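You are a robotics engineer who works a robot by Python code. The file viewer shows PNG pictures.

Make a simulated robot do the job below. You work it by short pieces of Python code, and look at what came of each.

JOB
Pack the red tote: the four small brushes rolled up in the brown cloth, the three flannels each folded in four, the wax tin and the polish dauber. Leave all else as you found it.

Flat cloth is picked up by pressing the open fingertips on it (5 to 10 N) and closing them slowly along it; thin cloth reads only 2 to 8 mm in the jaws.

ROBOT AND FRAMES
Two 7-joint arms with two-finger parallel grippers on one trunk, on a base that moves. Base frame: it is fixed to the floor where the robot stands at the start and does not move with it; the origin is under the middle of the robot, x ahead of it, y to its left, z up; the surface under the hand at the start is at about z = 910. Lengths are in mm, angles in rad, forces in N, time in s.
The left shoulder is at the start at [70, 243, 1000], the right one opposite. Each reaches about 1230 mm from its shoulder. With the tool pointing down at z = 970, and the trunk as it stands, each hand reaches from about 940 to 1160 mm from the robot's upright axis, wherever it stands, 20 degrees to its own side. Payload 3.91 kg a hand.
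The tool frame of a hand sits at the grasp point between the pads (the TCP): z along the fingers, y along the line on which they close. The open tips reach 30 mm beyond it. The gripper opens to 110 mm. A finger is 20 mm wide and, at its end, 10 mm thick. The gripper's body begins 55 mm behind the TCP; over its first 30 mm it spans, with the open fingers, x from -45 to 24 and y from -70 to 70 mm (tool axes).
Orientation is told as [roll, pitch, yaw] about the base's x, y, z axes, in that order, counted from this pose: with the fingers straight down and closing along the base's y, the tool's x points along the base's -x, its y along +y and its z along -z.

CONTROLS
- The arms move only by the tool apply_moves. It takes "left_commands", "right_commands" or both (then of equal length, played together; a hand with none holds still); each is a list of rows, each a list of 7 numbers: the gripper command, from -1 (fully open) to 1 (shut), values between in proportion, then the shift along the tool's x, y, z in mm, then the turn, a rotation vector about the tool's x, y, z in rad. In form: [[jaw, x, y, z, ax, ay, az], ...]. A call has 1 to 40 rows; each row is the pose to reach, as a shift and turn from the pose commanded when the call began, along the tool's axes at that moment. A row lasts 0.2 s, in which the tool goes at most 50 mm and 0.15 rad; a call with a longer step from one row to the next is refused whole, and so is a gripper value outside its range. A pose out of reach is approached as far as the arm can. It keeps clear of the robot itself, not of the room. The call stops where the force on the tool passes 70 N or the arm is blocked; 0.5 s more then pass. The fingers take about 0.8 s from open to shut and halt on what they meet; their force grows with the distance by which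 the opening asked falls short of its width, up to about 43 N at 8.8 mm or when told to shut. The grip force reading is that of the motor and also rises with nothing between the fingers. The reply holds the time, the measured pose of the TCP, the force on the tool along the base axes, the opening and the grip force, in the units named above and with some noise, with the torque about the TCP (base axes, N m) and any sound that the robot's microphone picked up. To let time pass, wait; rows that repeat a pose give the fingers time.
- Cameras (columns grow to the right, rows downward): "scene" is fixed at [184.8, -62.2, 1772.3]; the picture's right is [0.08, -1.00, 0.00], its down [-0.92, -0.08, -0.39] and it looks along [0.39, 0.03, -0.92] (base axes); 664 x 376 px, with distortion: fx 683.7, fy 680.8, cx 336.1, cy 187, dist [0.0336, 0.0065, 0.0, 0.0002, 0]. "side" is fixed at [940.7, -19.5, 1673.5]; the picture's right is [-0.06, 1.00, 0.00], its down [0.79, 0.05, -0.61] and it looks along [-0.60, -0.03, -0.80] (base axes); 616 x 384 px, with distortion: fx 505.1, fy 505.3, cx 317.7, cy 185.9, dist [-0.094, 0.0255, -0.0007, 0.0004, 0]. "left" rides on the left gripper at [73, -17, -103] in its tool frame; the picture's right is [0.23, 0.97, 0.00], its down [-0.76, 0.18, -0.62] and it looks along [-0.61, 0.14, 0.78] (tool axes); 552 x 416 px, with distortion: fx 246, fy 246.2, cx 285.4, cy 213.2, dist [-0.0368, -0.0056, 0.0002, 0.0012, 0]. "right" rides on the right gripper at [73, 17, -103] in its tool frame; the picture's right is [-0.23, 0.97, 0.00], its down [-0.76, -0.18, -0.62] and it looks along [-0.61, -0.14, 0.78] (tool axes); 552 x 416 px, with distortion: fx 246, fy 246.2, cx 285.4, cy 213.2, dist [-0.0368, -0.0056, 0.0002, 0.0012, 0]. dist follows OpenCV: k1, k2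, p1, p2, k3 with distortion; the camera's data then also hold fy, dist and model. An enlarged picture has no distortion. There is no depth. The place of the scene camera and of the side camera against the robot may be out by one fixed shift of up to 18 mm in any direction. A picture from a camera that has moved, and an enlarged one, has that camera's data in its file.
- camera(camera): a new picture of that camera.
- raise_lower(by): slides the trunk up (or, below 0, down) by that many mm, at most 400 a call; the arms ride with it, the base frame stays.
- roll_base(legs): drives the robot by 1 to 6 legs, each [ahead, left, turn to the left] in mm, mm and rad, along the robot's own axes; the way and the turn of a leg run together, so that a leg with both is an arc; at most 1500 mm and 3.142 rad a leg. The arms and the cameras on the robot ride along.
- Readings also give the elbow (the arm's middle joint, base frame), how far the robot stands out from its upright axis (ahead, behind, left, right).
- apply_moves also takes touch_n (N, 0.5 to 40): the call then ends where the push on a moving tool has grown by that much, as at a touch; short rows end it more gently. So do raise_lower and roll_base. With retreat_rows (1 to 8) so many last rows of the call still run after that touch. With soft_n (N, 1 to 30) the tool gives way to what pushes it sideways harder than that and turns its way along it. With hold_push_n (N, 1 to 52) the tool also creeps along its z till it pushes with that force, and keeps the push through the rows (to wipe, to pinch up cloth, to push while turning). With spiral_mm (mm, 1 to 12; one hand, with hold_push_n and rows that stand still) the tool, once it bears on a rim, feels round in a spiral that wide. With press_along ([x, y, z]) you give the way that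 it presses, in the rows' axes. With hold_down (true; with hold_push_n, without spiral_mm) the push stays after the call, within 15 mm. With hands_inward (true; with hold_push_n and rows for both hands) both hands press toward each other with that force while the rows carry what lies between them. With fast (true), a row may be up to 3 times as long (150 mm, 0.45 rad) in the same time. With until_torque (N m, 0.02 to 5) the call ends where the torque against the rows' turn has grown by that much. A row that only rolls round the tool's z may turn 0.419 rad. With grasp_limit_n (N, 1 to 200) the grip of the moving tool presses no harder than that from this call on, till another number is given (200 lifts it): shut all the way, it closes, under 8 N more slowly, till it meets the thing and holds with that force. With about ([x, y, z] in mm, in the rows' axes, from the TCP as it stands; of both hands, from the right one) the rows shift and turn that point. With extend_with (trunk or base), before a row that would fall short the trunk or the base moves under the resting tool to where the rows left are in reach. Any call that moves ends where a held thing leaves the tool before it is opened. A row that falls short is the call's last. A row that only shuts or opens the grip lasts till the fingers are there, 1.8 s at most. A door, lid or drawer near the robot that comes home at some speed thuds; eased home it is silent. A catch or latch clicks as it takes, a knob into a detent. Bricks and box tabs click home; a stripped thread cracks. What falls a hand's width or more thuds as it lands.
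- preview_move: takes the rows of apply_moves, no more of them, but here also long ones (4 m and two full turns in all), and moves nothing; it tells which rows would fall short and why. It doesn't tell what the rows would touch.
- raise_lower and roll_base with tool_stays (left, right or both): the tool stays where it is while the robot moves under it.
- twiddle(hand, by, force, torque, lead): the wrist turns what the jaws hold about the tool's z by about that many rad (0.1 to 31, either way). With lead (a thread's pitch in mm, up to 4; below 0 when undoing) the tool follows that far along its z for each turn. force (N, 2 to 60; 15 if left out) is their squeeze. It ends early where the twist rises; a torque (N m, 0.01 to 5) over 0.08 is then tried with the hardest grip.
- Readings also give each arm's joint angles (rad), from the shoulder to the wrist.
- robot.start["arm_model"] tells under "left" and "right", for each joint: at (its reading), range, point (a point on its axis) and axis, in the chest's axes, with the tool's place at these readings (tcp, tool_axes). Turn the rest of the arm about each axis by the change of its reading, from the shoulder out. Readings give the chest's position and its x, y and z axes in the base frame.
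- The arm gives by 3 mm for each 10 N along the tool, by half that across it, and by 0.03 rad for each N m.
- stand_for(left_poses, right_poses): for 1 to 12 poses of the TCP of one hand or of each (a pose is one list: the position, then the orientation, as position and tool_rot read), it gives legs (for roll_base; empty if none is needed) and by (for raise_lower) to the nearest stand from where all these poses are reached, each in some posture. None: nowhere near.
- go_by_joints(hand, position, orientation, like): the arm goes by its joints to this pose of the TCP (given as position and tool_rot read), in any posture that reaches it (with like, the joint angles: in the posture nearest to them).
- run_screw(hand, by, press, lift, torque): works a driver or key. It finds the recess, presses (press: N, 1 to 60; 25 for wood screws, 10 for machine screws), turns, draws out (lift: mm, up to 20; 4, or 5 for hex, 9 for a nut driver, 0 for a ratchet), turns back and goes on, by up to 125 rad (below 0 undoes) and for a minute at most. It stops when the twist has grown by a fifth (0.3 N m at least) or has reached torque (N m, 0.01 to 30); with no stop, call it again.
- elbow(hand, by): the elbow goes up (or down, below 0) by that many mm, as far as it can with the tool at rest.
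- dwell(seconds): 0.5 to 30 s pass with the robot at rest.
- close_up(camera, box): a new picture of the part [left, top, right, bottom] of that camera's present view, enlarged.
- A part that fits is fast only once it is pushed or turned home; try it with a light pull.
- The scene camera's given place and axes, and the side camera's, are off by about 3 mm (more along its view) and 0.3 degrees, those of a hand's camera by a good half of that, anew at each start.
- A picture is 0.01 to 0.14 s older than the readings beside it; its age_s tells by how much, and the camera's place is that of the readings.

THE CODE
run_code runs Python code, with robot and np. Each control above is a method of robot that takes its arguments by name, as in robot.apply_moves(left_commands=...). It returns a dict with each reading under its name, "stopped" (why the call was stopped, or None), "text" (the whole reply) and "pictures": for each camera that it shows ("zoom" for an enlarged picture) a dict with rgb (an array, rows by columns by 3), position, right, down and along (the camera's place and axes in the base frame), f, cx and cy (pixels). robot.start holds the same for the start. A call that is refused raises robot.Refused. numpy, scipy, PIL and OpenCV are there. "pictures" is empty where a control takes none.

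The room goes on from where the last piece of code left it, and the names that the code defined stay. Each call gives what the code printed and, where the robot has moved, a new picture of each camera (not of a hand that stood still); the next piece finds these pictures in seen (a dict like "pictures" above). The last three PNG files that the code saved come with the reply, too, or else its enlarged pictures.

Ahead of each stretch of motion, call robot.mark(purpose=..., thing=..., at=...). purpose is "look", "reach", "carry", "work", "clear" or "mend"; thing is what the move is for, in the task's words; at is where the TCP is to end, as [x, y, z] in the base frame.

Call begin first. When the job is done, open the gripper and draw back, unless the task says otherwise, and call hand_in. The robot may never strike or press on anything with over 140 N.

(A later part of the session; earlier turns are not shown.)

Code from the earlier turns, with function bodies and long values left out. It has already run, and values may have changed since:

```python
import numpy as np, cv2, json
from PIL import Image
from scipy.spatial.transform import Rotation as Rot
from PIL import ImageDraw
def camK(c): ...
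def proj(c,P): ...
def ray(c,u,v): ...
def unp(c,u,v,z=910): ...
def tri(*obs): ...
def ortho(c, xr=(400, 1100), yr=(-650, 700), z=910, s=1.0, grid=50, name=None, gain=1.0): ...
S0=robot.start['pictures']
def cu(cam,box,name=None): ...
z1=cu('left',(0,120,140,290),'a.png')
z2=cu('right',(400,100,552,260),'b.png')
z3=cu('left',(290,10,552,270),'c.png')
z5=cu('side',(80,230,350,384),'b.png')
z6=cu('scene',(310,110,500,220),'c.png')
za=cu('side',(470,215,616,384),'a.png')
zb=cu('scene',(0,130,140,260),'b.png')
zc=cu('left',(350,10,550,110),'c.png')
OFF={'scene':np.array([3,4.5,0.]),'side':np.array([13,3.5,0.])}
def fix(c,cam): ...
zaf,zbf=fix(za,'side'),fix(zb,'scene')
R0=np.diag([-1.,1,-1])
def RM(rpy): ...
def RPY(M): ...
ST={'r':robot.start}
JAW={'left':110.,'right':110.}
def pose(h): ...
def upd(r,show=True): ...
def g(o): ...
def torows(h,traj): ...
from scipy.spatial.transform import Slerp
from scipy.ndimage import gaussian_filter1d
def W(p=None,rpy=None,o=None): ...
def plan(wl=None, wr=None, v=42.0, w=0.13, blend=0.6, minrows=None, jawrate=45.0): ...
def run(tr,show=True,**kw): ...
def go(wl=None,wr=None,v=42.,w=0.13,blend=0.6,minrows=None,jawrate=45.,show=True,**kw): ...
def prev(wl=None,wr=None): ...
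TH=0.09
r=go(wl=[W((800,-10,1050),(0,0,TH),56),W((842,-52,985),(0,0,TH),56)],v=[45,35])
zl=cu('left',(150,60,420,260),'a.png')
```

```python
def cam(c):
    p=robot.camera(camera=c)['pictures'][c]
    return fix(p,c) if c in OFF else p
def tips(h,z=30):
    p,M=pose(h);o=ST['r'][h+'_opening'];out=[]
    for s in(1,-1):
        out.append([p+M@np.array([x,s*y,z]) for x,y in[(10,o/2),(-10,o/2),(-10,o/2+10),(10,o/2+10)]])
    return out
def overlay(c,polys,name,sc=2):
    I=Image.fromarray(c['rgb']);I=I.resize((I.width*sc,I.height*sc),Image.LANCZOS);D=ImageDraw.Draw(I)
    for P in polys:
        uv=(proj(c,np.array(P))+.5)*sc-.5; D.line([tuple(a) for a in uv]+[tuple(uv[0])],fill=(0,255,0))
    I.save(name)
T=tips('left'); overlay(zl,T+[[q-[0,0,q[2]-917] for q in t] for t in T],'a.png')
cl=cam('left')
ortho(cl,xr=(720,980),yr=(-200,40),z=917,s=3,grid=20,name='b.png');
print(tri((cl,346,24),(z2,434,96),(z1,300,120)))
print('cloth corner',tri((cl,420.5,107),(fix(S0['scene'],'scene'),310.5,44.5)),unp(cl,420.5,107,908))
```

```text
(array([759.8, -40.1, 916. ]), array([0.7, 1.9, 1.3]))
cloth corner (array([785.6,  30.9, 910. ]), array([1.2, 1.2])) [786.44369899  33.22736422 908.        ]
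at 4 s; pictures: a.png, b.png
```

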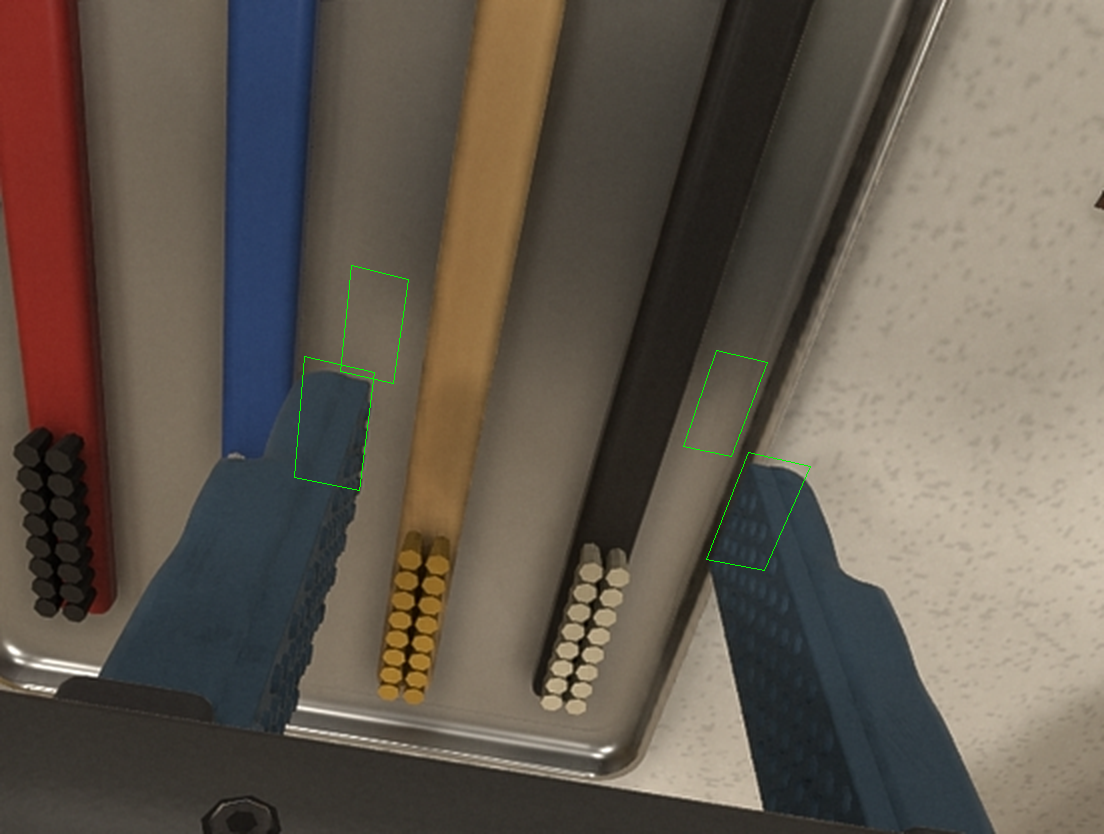

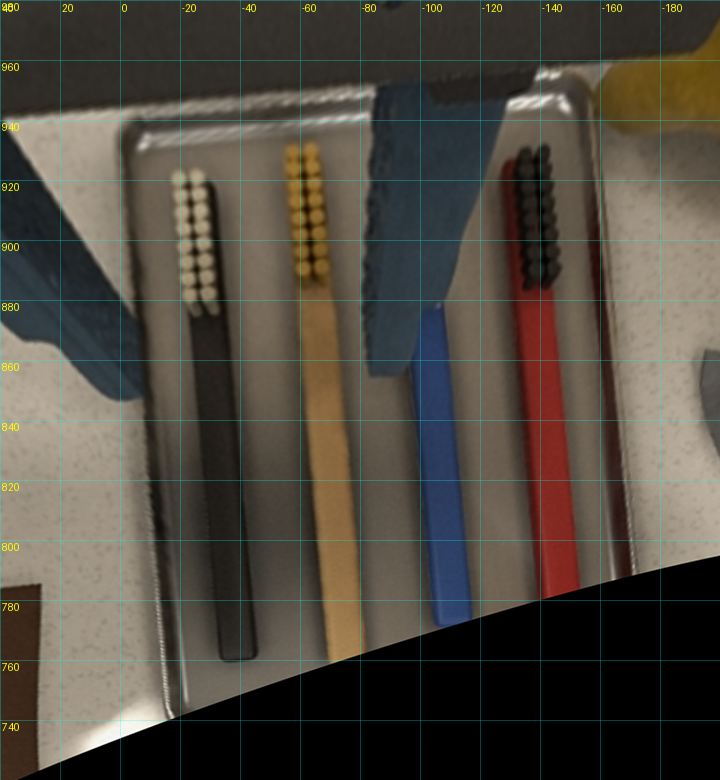

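```python
r=go(wl=[W((841,-52,950),(0,0,TH)),W((841,-52,934),(0,0,TH))],v=[20,2.5],blend=0.3,touch_n=3)
```

```text
t=6.7 stop=stopped in row 8 (left hand): the force on the tool changed by as much as was asked; the commanded pose now lies on the row's line, as far along as the tool got
 left: [841.8, -52.6, 943.6] rot [0.007, 0.002, 0.096] F [0.1, 0.2, 0.2] open 57.0 grip 0.0
 right: [662.5, -331.7, 1094.0] rot [0.0, 0.003, 0.0] F [-0.1, 0.0, 0.3] open 110.0 grip 0.1
at 7 s; pictures: scene, left, side
```

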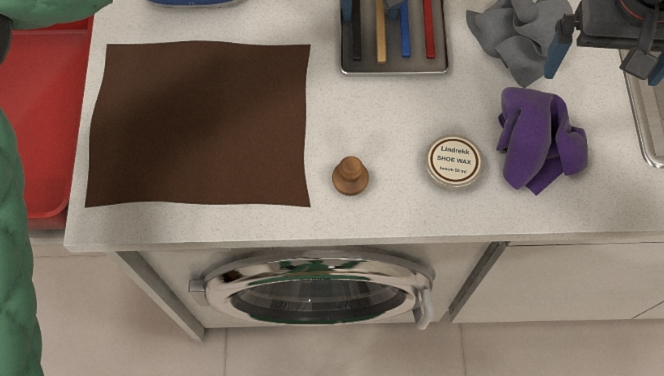

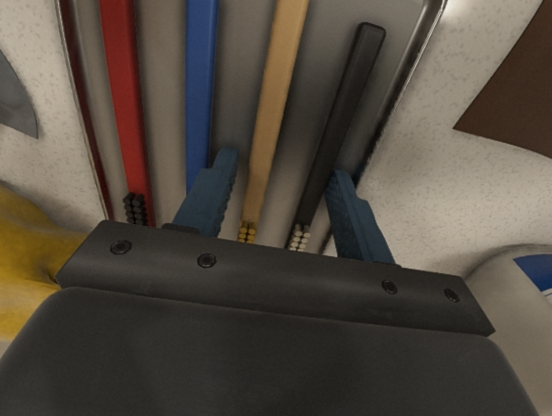

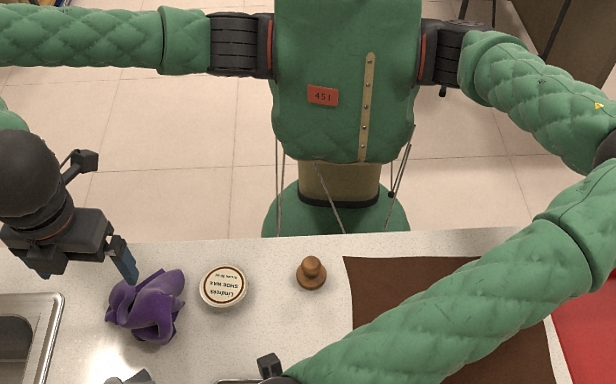

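```python
print(r['text'])
zl=cu('left',(190,110,390,250),'a.png')
T=tips('left'); overlay(zl,T,'a.png')
cl2=cam('left')
ortho(cl2,xr=(720,980),yr=(-200,40),z=917,s=3,grid=20,name='b.png');
print(tri((cl,346,24),(cl2,373,24.5)))
```

```text
time_s: 6.7
left_position: [841.8, -52.6, 943.6]
left_tool_rot: [0.007, 0.002, 0.096]
left_contact_force: [0.1, 0.2, 0.2]
left_ft_torque: [-0.03, 0.01, 0.0]
left_opening: 57.0
left_finger_force: 0.0
left_joint angles: [2.026, 0.278, -1.972, 1.45, -1.105, 1.381, -2.005]
left_elbow: [552.0, 358.0, 1220.0]
right_position: [662.5, -331.7, 1094.0]
right_tool_rot: [0.0, 0.003, 0.0]
right_contact_force: [-0.1, 0.0, 0.3]
right_ft_torque: [-0.01, -0.01, -0.01]
right_opening: 110.0
right_finger_force: 0.1
right_joint angles: [2.316, 1.018, -1.923, 1.927, -1.124, 1.712, -2.267]
right_elbow: [310.0, -684.0, 1204.0]
left joints allow a turn about the tool's z of: [1.047, -5.236]
trunk travel left (down, up): [-445.0, 495.0]
robot x, y, heading: [0.1, -3.3, 0.003]
stands out: [900.0, 270.0, 450.0, 780.0]
chest position: [9.8, -2.9, 999.7]
chest axes: [[1.0, 0.0001, -0.0098], [-0.0001, 1.0, 0.0029], [0.0098, -0.0029, 0.9999]]
stopped in row 8 (left hand): the force on the tool changed by as much as was asked; the commanded pose now lies on the row's line, as far along as the tool got
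(array([761. , -42.1, 926.1]), array([0.1, 0.1]))
at 7 s; pictures: a.png, b.png
```

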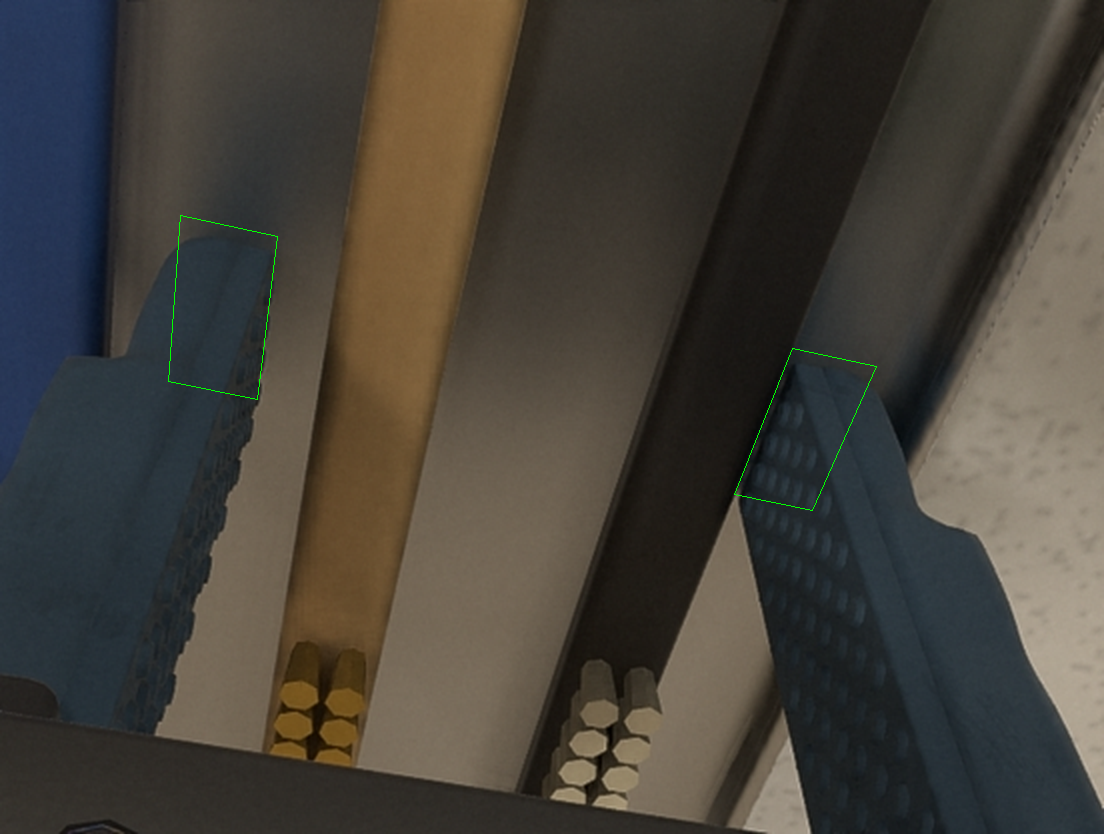

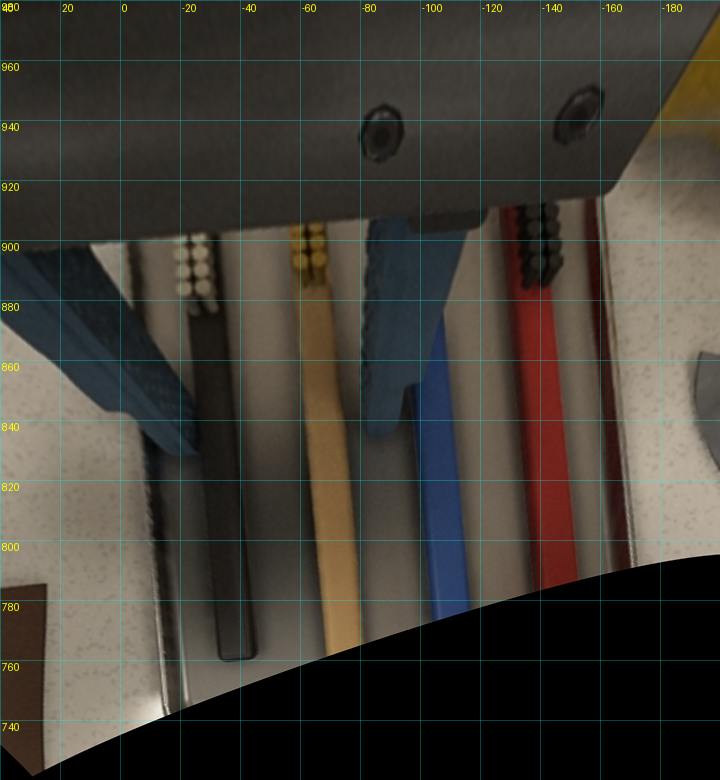

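```python
r=go(wl=[W((841.8,-52,937),(0,0,TH))],v=1.5,blend=0.2,touch_n=4)
```

```text
t=8.0 stop=stopped in row 4 (left hand): the force on the tool changed by as much as was asked; the commanded pose now lies on the row's line, as far along as the tool got
 left: [841.5, -52.6, 943.5] rot [0.003, 0.002, 0.096] F [0.3, 0.5, 1.7] open 56.9 grip 0.1
 right: [662.3, -331.7, 1094.3] rot [0.0, 0.002, 0.0] F [-0.2, 0.2, -0.1] open 110.0 grip 0.1
at 8 s; pictures: scene, side
```

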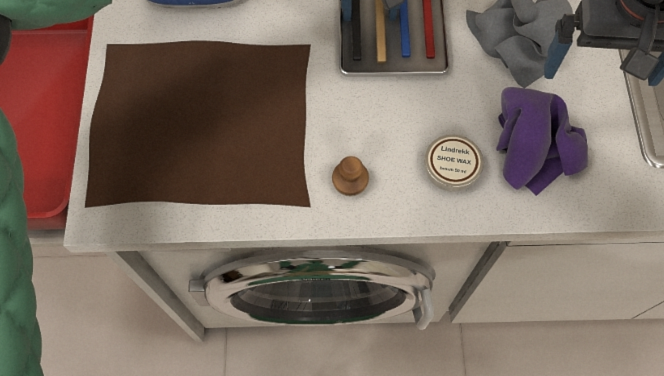

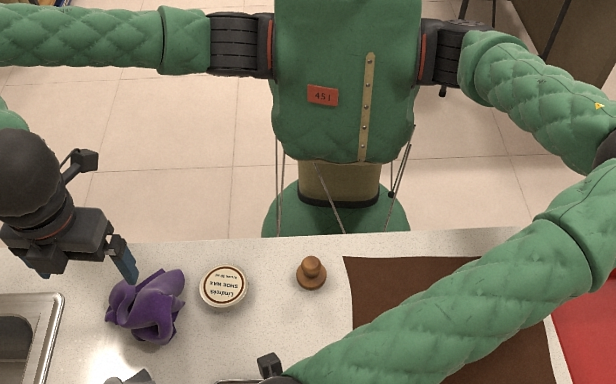

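```python
print(r['left_ft_torque'], r['left_contact_force'])
for i in range(3):
    q=robot.camera(camera='left'); print({k:v for k,v in q.items() if k in('left_ft_torque','left_contact_force','left_position','time_s')})
zl=cu('left',(300,140,370,210),'a.png');zl2=cu('left',(190,125,260,195),'b.png')
```

```text
[-0.06, 0.01, 0.02] [0.3, 0.5, 1.7]
{}
{}
{}
at 8 s; pictures: a.png, b.png
```

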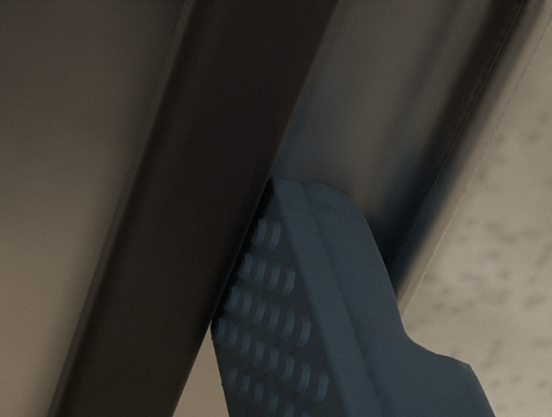

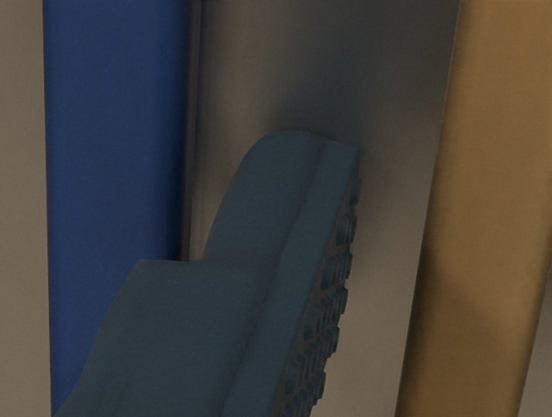

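```python
def grip(h,o_end,steps=5,dp=(0,0,0),**kw):
    hs=[h] if isinstance(h,str) else h; tr={}
    for h in hs:
        p,M=pose(h); o0=ST['r'][h+'_opening']; oe=o_end[h] if isinstance(o_end,dict) else o_end
        tr[h]=[(p+np.array(dp)*min(1,(i+1)/max(1,steps-1)),M,o0+(oe-o0)*(i+1)/steps) for i in range(steps)]
    return run(tr,**kw)
r=grip('left',0,steps=6,dp=(0,0,1.0),grasp_limit_n=16)
zl=cu('left',(170,0,420,260),'a.png')
```

```text
t=24.9 stop=None
 left: [841.7, -52.2, 944.5] rot [-0.002, 0.0, 0.094] F [0.0, 0.1, 0.0] open 25.1 grip 12.5
 right: [662.2, -331.7, 1094.3] rot [0.0, 0.002, 0.0] F [0.1, 0.2, -0.2] open 110.0 grip 0.1
at 25 s; pictures: scene, left, side, a.png
```

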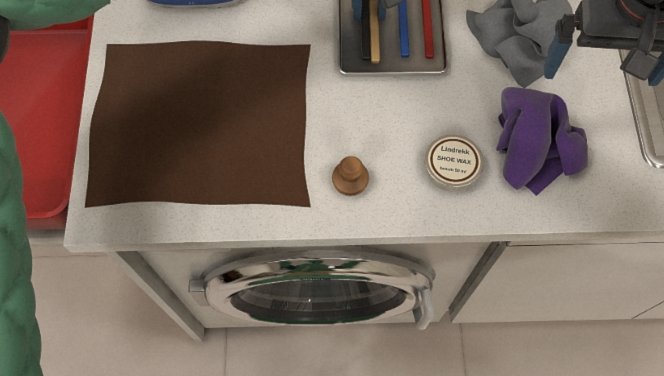

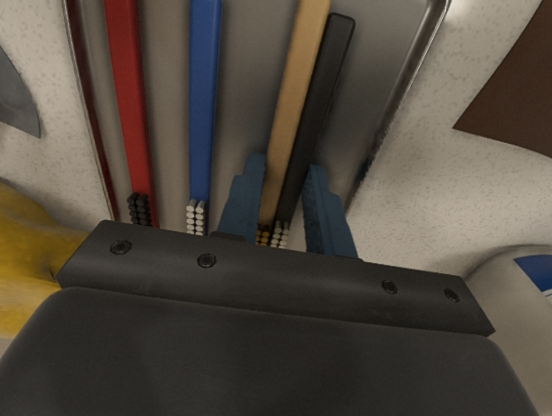

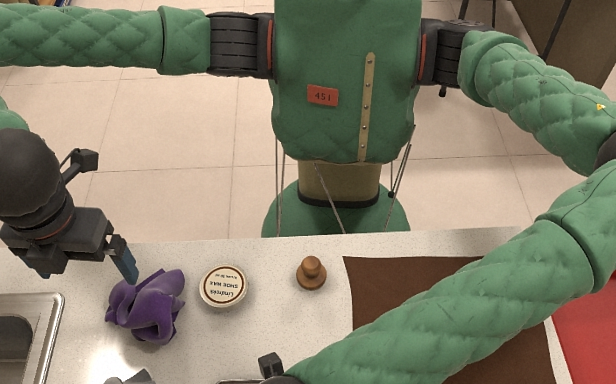

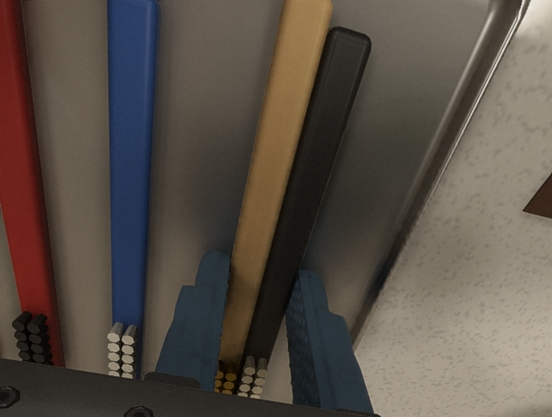

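```python
TH=0.095
U=np.array([np.cos(TH),np.sin(TH),0]);V=np.array([-np.sin(TH),np.cos(TH),0]);Z=np.array([0,0,1.])
C=np.array([641,169,0.])
def cw(u,v,z): return C+u*U+v*V+z*Z
def wc(p): d=np.array(p)-C; return np.array([d@U,d@V,p[2]]).round(1)
robot.mark(purpose='carry',thing='black and tan small brushes onto the brown cloth',at=list(cw(0,67,944)))
r=go(wl=[W((841,-50,985)),W((730,95,1000)),W(cw(0,62,985),(0,0,TH)),W(cw(0,67,956))],
     wr=[W((680,-315,1090),o=90),W((770,-225,1065),(0,0,0.05),70),W((845,-125,1015),(0,0,0.09),57),W((848,-118.5,990))],v=[25,42,42,20])
cr=cam('right')
zr=cu('right',(130,20,400,260))
T=tips('right'); overlay(zr,T+[[q-[0,0,q[2]-918] for q in t] for t in T],'a.png')
ortho(cr,xr=(720,980),yr=(-200,40),z=918,s=3,grid=20,name='b.png');
```

```text
t=29.1 stop=None
 left: [635.5, 235.6, 956.5] rot [-0.002, 0.0, 0.094] F [0.0, 0.2, -0.3] open 25.1 grip 12.9
 right: [846.9, -117.9, 991.8] rot [0.002, 0.0, 0.089] F [0.2, 0.1, 0.0] open 58.0 grip 0.0
at 29 s; pictures: scene, right, left, side, a.png, b.png
```

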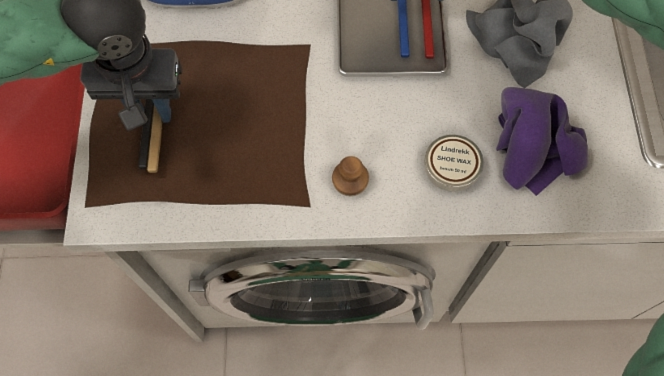

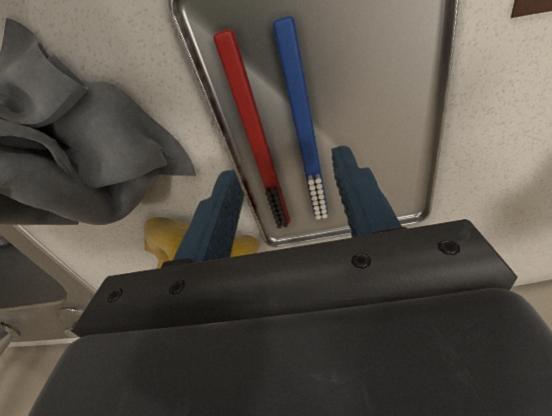

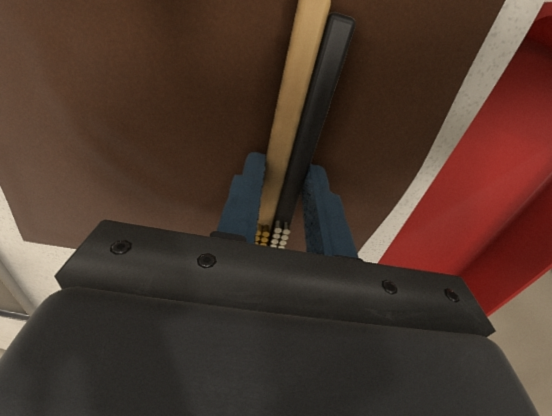

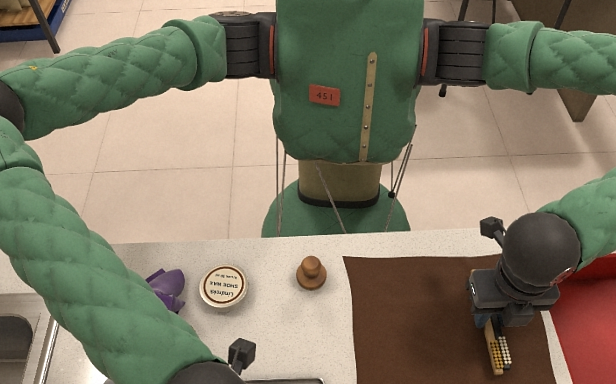

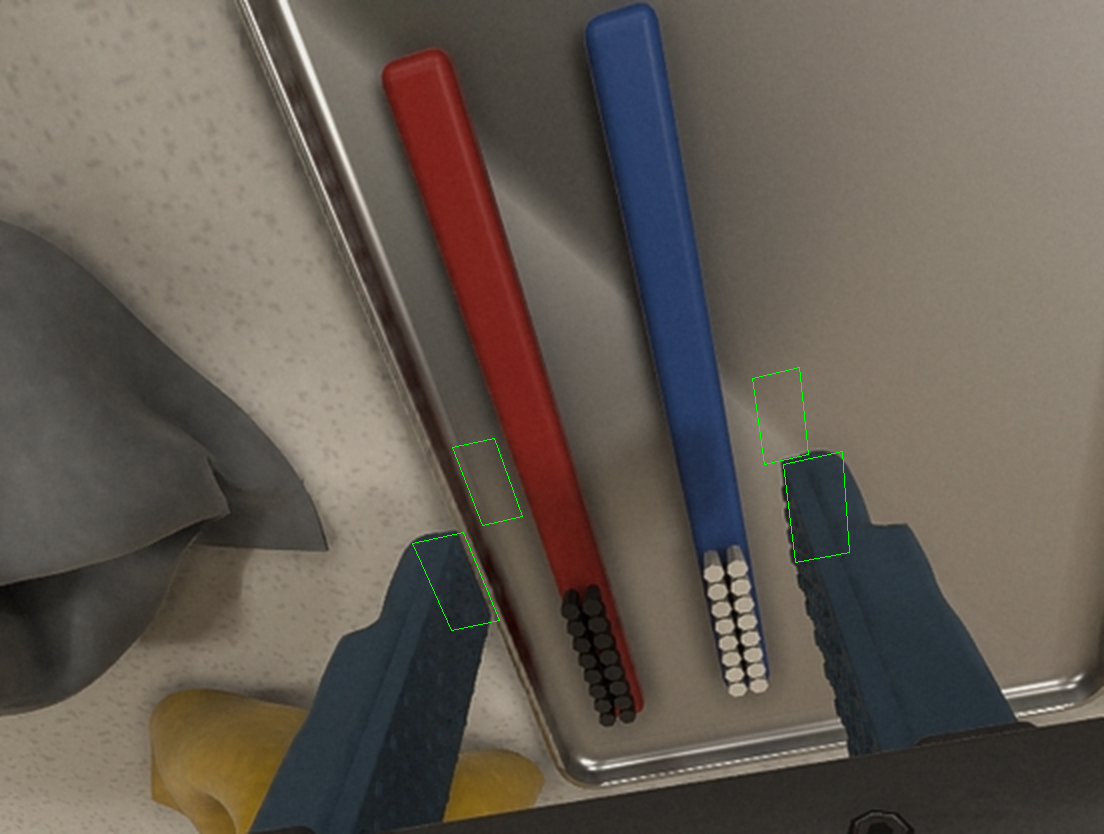

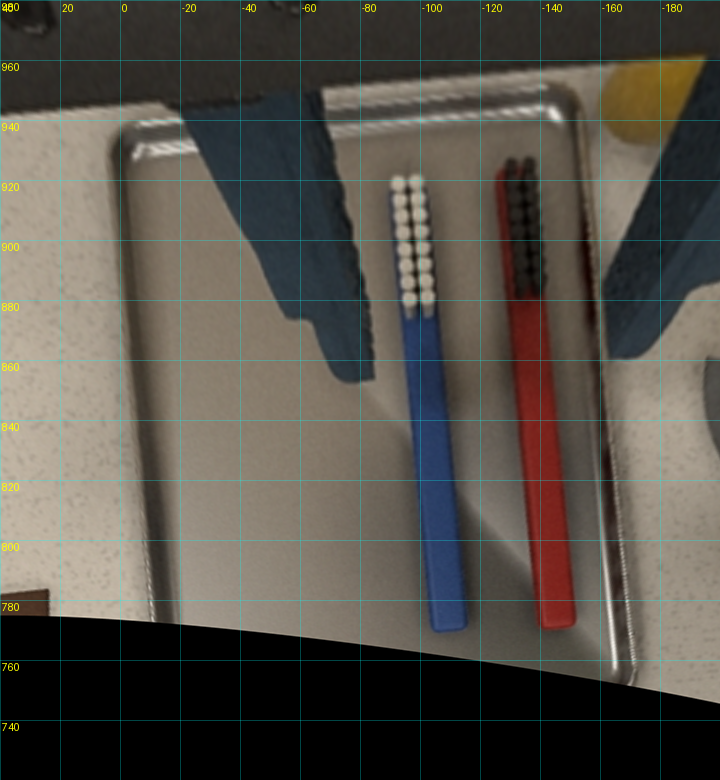

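```python
r=go(wl=[W(cw(0,67,947)),W(cw(0,67,943.5))],wr=[W((847,-117.4,951),(0,0,0.09)),W((847,-117.4,945))],v=[18,5],blend=0.4)
print(r['left_ft_torque'],r['right_ft_torque'])
pl,Ml=pose('left')
if abs(r['right_contact_force'][2])<3 and r['left_contact_force'][2]<8:
    robot.mark(purpose='reach',thing='blue and red small brushes',at=[847,-117,945])
    pr,Mr=pose('right')
    r=run({'left':[(pl,Ml,36)],'right':[(pr,Mr,0)]},grasp_limit_n=16)
```

```text
t=32.8 stop=None
 left: [634.7, 235.5, 943.7] rot [-0.003, 0.0, 0.094] F [-0.3, 0.0, -0.4] open 25.1 grip 12.9
 right: [847.0, -117.4, 944.4] rot [0.002, 0.002, 0.089] F [0.2, 0.0, -0.1] open 58.0 grip 0.0
[0.01, -0.03, 0.01] [-0.01, 0.03, -0.01]
t=38.0 stop=None
 left: [634.9, 235.3, 943.0] rot [0.005, 0.0, 0.094] F [-0.1, -0.1, 0.1] open 36.1 grip 0.1
 right: [847.0, -117.7, 945.0] rot [-0.005, 0.002, 0.091] F [-0.3, 0.3, 1.5] open 25.1 grip 12.7
at 38 s; pictures: scene, right, left, side
```

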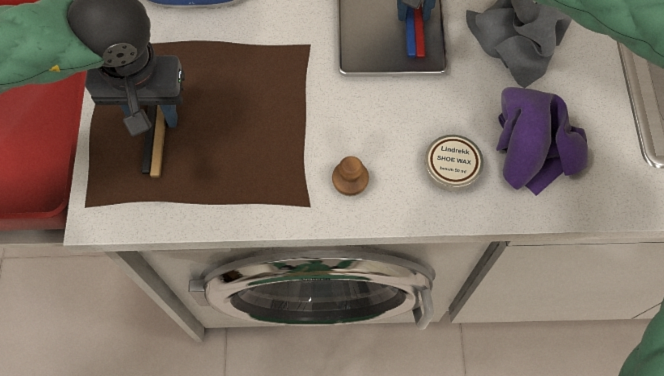

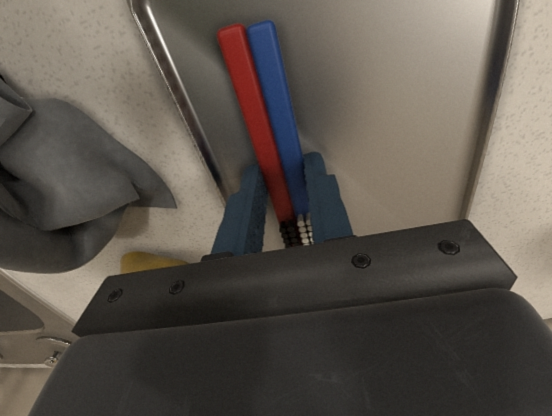

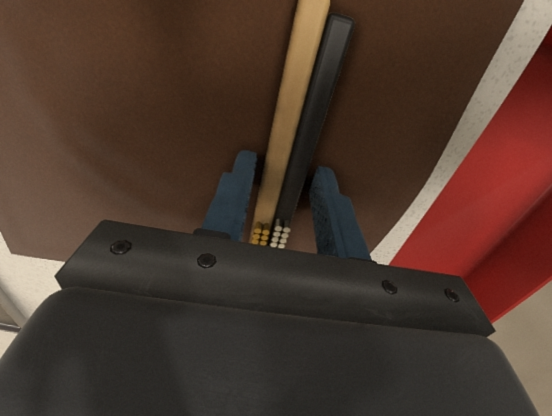

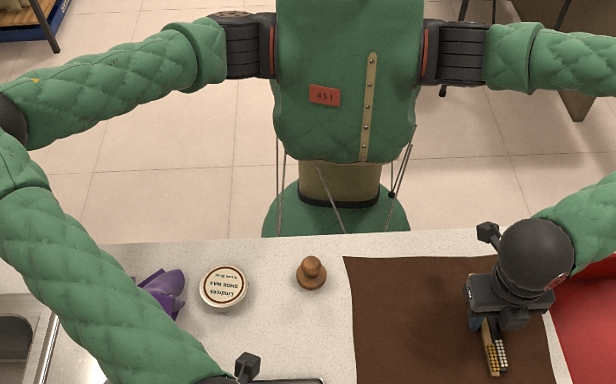

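```python
robot.mark(purpose='carry',thing='blue and red small brushes onto the brown cloth',at=list(cw(0,41,953)))
r=go(wl=[W(cw(-3,70,985)),W(cw(-60,170,1000),o=34),W(cw(-85,215,1000)),W()],
     wr=[W((846,-115,985)),W((730,60,1000)),W(cw(0,36,985),(0,0,TH)),W(cw(0,40.5,960))],v=[25,42,42,16])
cr=cam('right')
zr=cu('right',(160,0,420,260))
T=tips('right'); overlay(zr,T,'a.png')
ortho(cr,xr=(520,780),yr=(120,340),z=920,s=3,grid=20,name='b.png',gain=1.5);
```

```text
t=41.7 stop=None
 left: [535.9, 376.2, 1000.0] rot [0.003, 0.0, 0.094] F [0.3, 0.1, 0.1] open 36.1 grip 0.0
 right: [637.1, 209.7, 960.1] rot [0.0, -0.005, 0.093] F [-0.1, -0.1, -0.3] open 25.1 grip 13.4
at 42 s; pictures: scene, right, left, side, a.png, b.png
```

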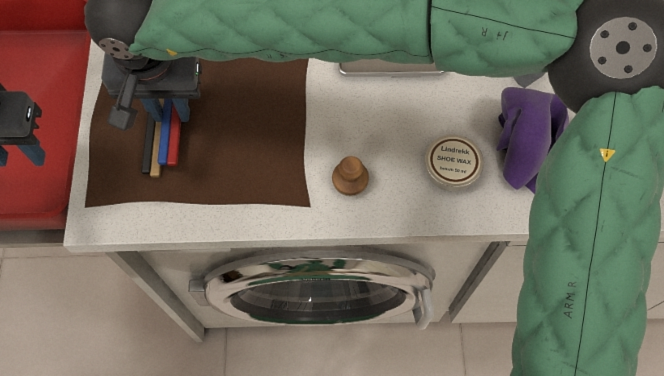

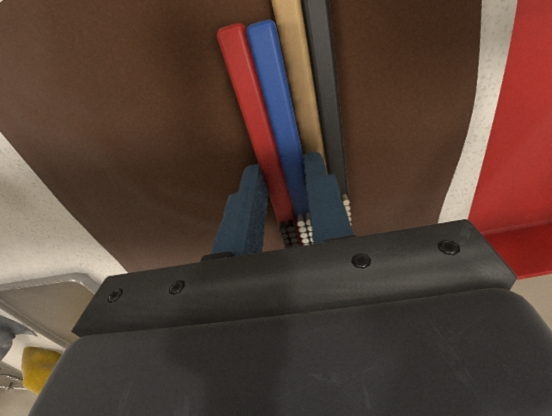

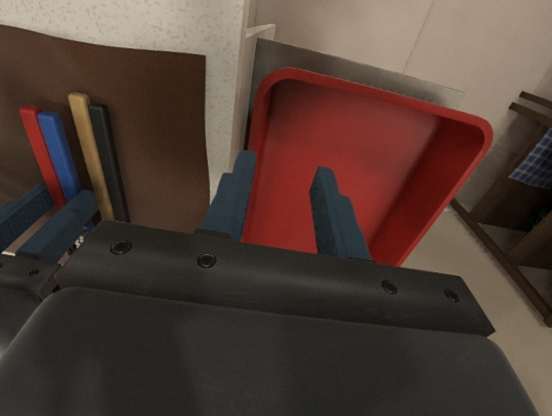

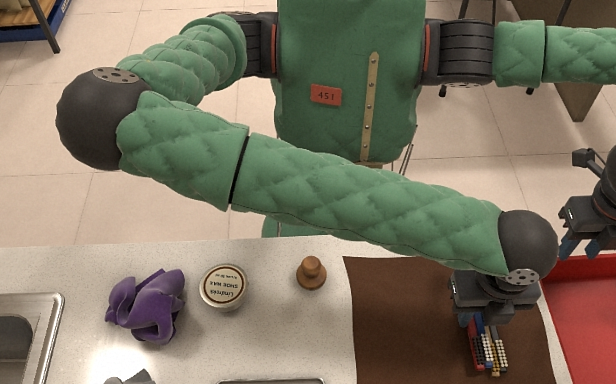

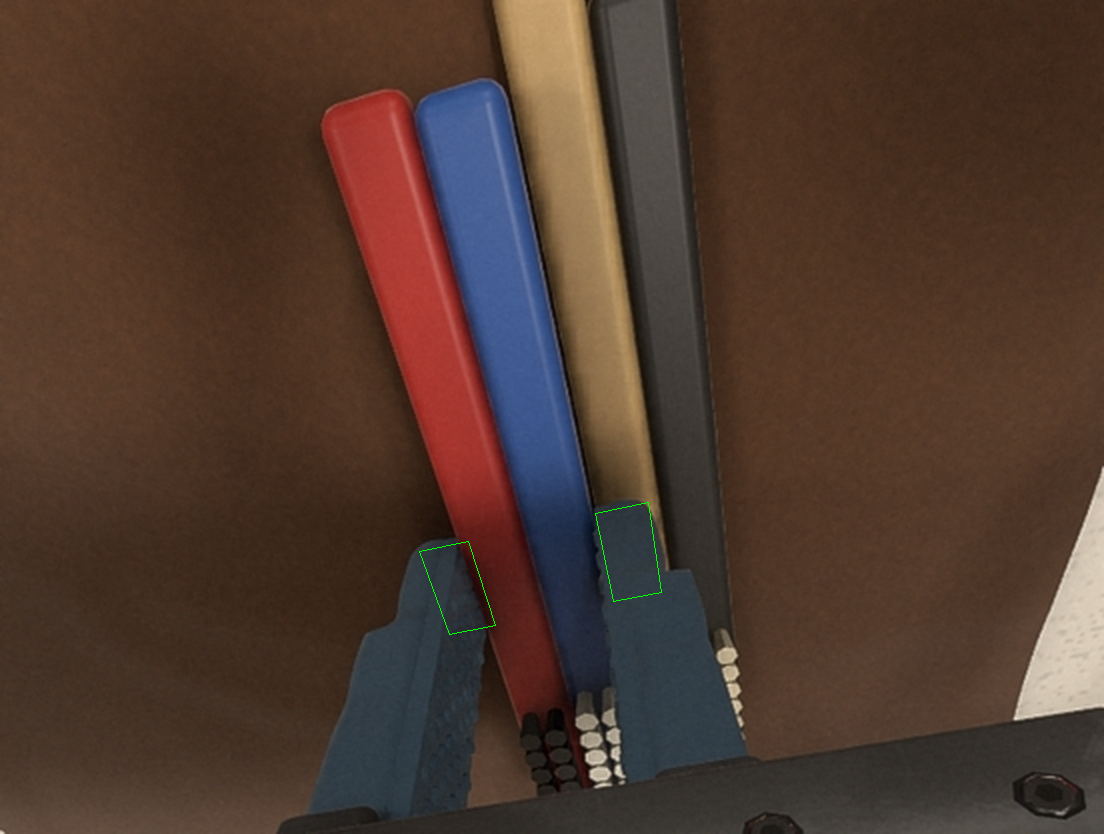

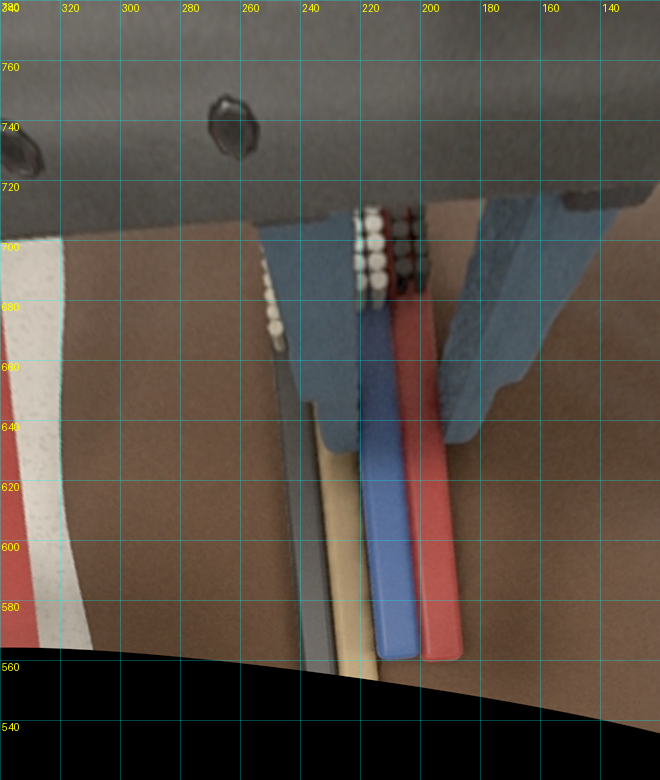

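```python
r=go(wr=[W(cw(-2,39,952.5),(0,0,TH))],v=4,blend=0.25)
print(r['right_ft_torque'])
robot.mark(purpose='clear',thing='blue and red small brushes',at=list(cw(60,100,1000)))
pr,Mr=pose('right')
r=run({'right':[(pr,Mr,36)]})
r=go(wr=[W(cw(0,40,985)),W(cw(70,100,995)),W(cw(82,136,985))],wl=[W(),W(cw(-85,190,995)),W(cw(-82,136,985))],v=[25,35,30])
cl=cam('left');cr=cam('right')
ortho(cl,xr=(460,800),yr=(100,380),z=912,s=2.5,grid=20,name='a.png',gain=1.5);
ortho(cr,xr=(460,800),yr=(100,380),z=912,s=2.5,grid=20,name='b.png',gain=1.5);
```

```text
t=45.6 stop=None
 left: [536.2, 375.8, 1000.0] rot [0.003, 0.0, 0.094] F [0.1, -0.2, 0.1] open 36.1 grip 0.0
 right: [635.1, 207.5, 952.4] rot [0.003, 0.005, 0.093] F [0.3, 0.2, -1.2] open 25.1 grip 13.0
[-0.03, 0.06, 0.0]
t=46.4 stop=None
 left: [536.0, 375.9, 1000.0] rot [0.003, 0.0, 0.094] F [0.1, -0.2, 0.1] open 36.1 grip 0.1
 right: [635.1, 207.4, 952.9] rot [0.003, 0.005, 0.093] F [0.4, -0.1, -0.1] open 36.1 grip 0.0
t=48.7 stop=None
 left: [545.5, 296.6, 984.9] rot [0.003, 0.0, 0.094] F [0.1, 0.1, 0.3] open 36.1 grip 0.0
 right: [709.5, 312.9, 985.1] rot [0.002, 0.007, 0.092] F [0.1, -0.1, -0.1] open 36.1 grip 0.0
at 49 s; pictures: scene, right, left, side, a.png, b.png
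```

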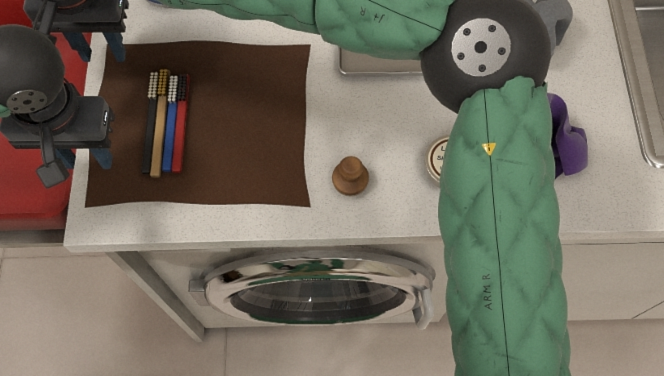

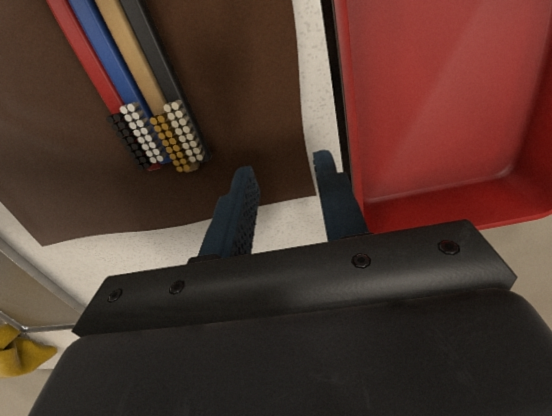

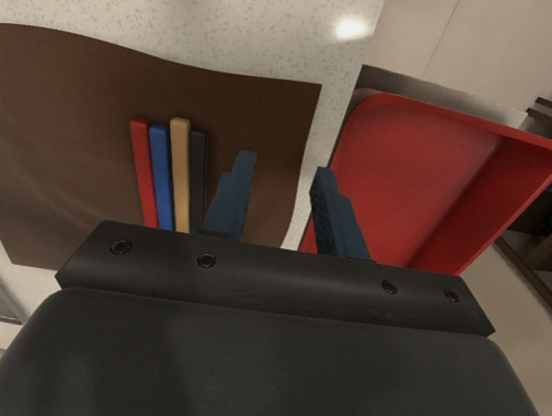

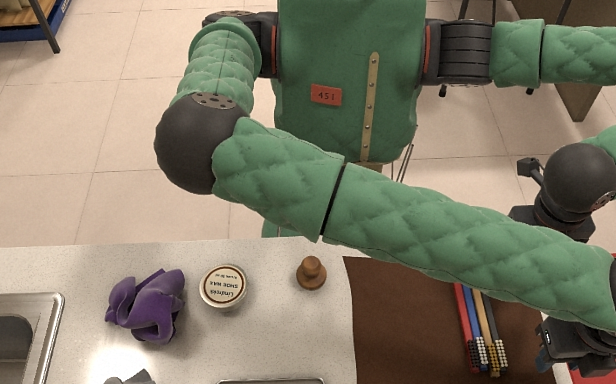

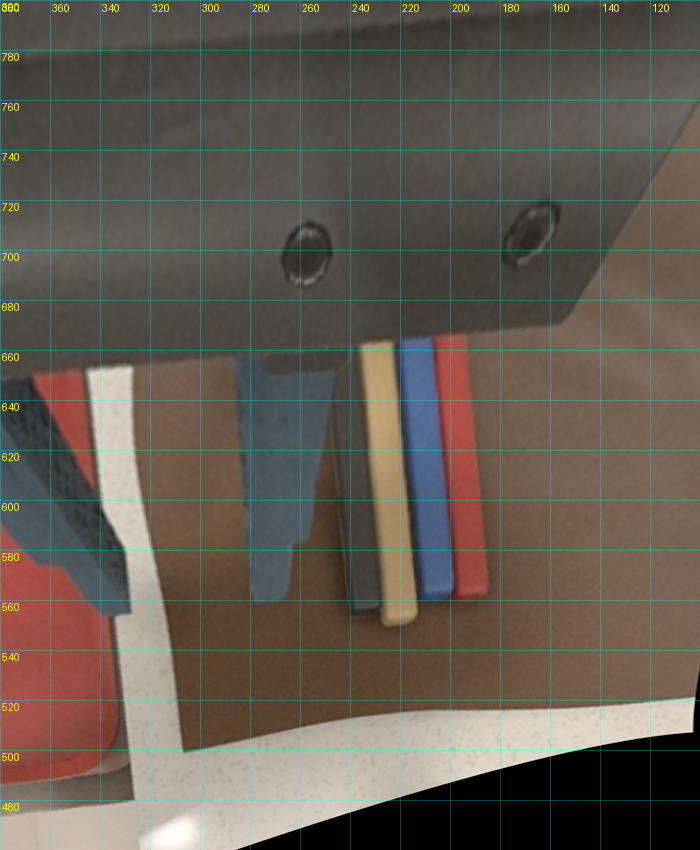

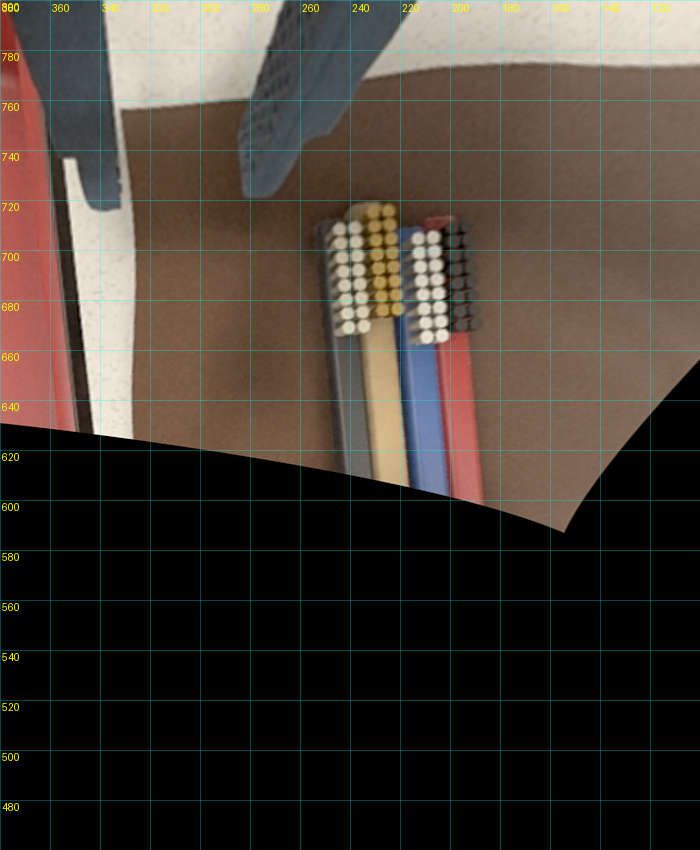

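```python
def pinch(hs,steps=6,push=7,still=5,shift=None,**kw):
    tr={}
    for h in hs:
        p,M=pose(h);o0=JAW[h]; s=np.zeros(3) if shift is None else np.array(shift[h],float)
        tr[h]=[(p,M,o0)]*still+[(p+s*(i+1)/steps,M,o0*(1-(i+1)/steps)) for i in range(steps)]+[(p+s,M,0)]
    return run(tr,hold_push_n=push,grasp_limit_n=200,**kw)
robot.mark(purpose='reach',thing='left hem of the brown cloth',at=list(cw(-82,132,941)))
r=go(wl=[W(cw(-82,132.5,944.5),(0,0,TH),26)],wr=[W(cw(82,131.5,944.5),(0,0,TH),26)],v=16,blend=0.5,grasp_limit_n=200)
zl=cu('left',(200,90,400,240),'a.png')
r=pinch(['left','right'],shift={'left':-8*V,'right':-8*V})
print(r['text'])
zl=cu('left',(200,90,400,240),'b.png');zr=cu('right',(180,90,380,240),'c.png')
```

```text
t=50.1 stop=None
 left: [547.6, 292.7, 944.8] rot [0.002, 0.002, 0.093] F [0.2, -0.2, 0.3] open 25.7 grip 0.0
 right: [710.1, 307.3, 943.9] rot [0.0, -0.005, 0.098] F [0.0, -0.2, 0.1] open 26.2 grip 0.1
t=52.8 stop=None
 left: [548.5, 284.9, 941.3] rot [0.002, -0.005, 0.096] F [-0.1, 1.5, 5.7] open 2.4 grip 8.9
 right: [710.2, 300.2, 941.4] rot [0.0, -0.002, 0.098] F [-0.6, 1.4, 6.7] open 2.5 grip 5.1
time_s: 52.8
left_position: [548.5, 284.9, 941.3]
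left_tool_rot: [0.002, -0.005, 0.096]
left_contact_force: [-0.1, 1.5, 5.7]
left_ft_torque: [0.03, 0.02, -0.01]
left_opening: 2.4
left_finger_force: 8.9
left_joint angles: [2.3, 1.101, -2.08, 2.309, -1.25, 1.484, -1.936]
left_elbow: [286.0, 710.0, 1169.0]
right_position: [710.2, 300.2, 941.4]
right_tool_rot: [0.0, -0.002, 0.098]
right_contact_force: [-0.6, 1.4, 6.7]
right_ft_torque: [0.06, 0.01, -0.01]
right_opening: 2.5
right_finger_force: 5.1
right_joint angles: [2.004, -0.051, -1.84, 1.41, -1.098, 1.372, -1.883]
right_elbow: [563.0, -179.0, 1217.0]
left joints allow a turn about the tool's z of: [1.047, -5.061]
right joints allow a turn about the tool's z of: [3.316, -1.047]
trunk travel left (down, up): [-446.0, 494.0]
robot x, y, heading: [0.1, -3.3, 0.003]
stands out: [760.0, 270.0, 800.0, 310.0]
chest position: [7.9, 4.4, 999.9]
chest axes: [[1.0, 0.0, -0.0079], [-0.0001, 1.0, -0.0044], [0.0079, 0.0044, 1.0]]
at 53 s; pictures: scene, right, left, side, a.png, b.png, c.png
```

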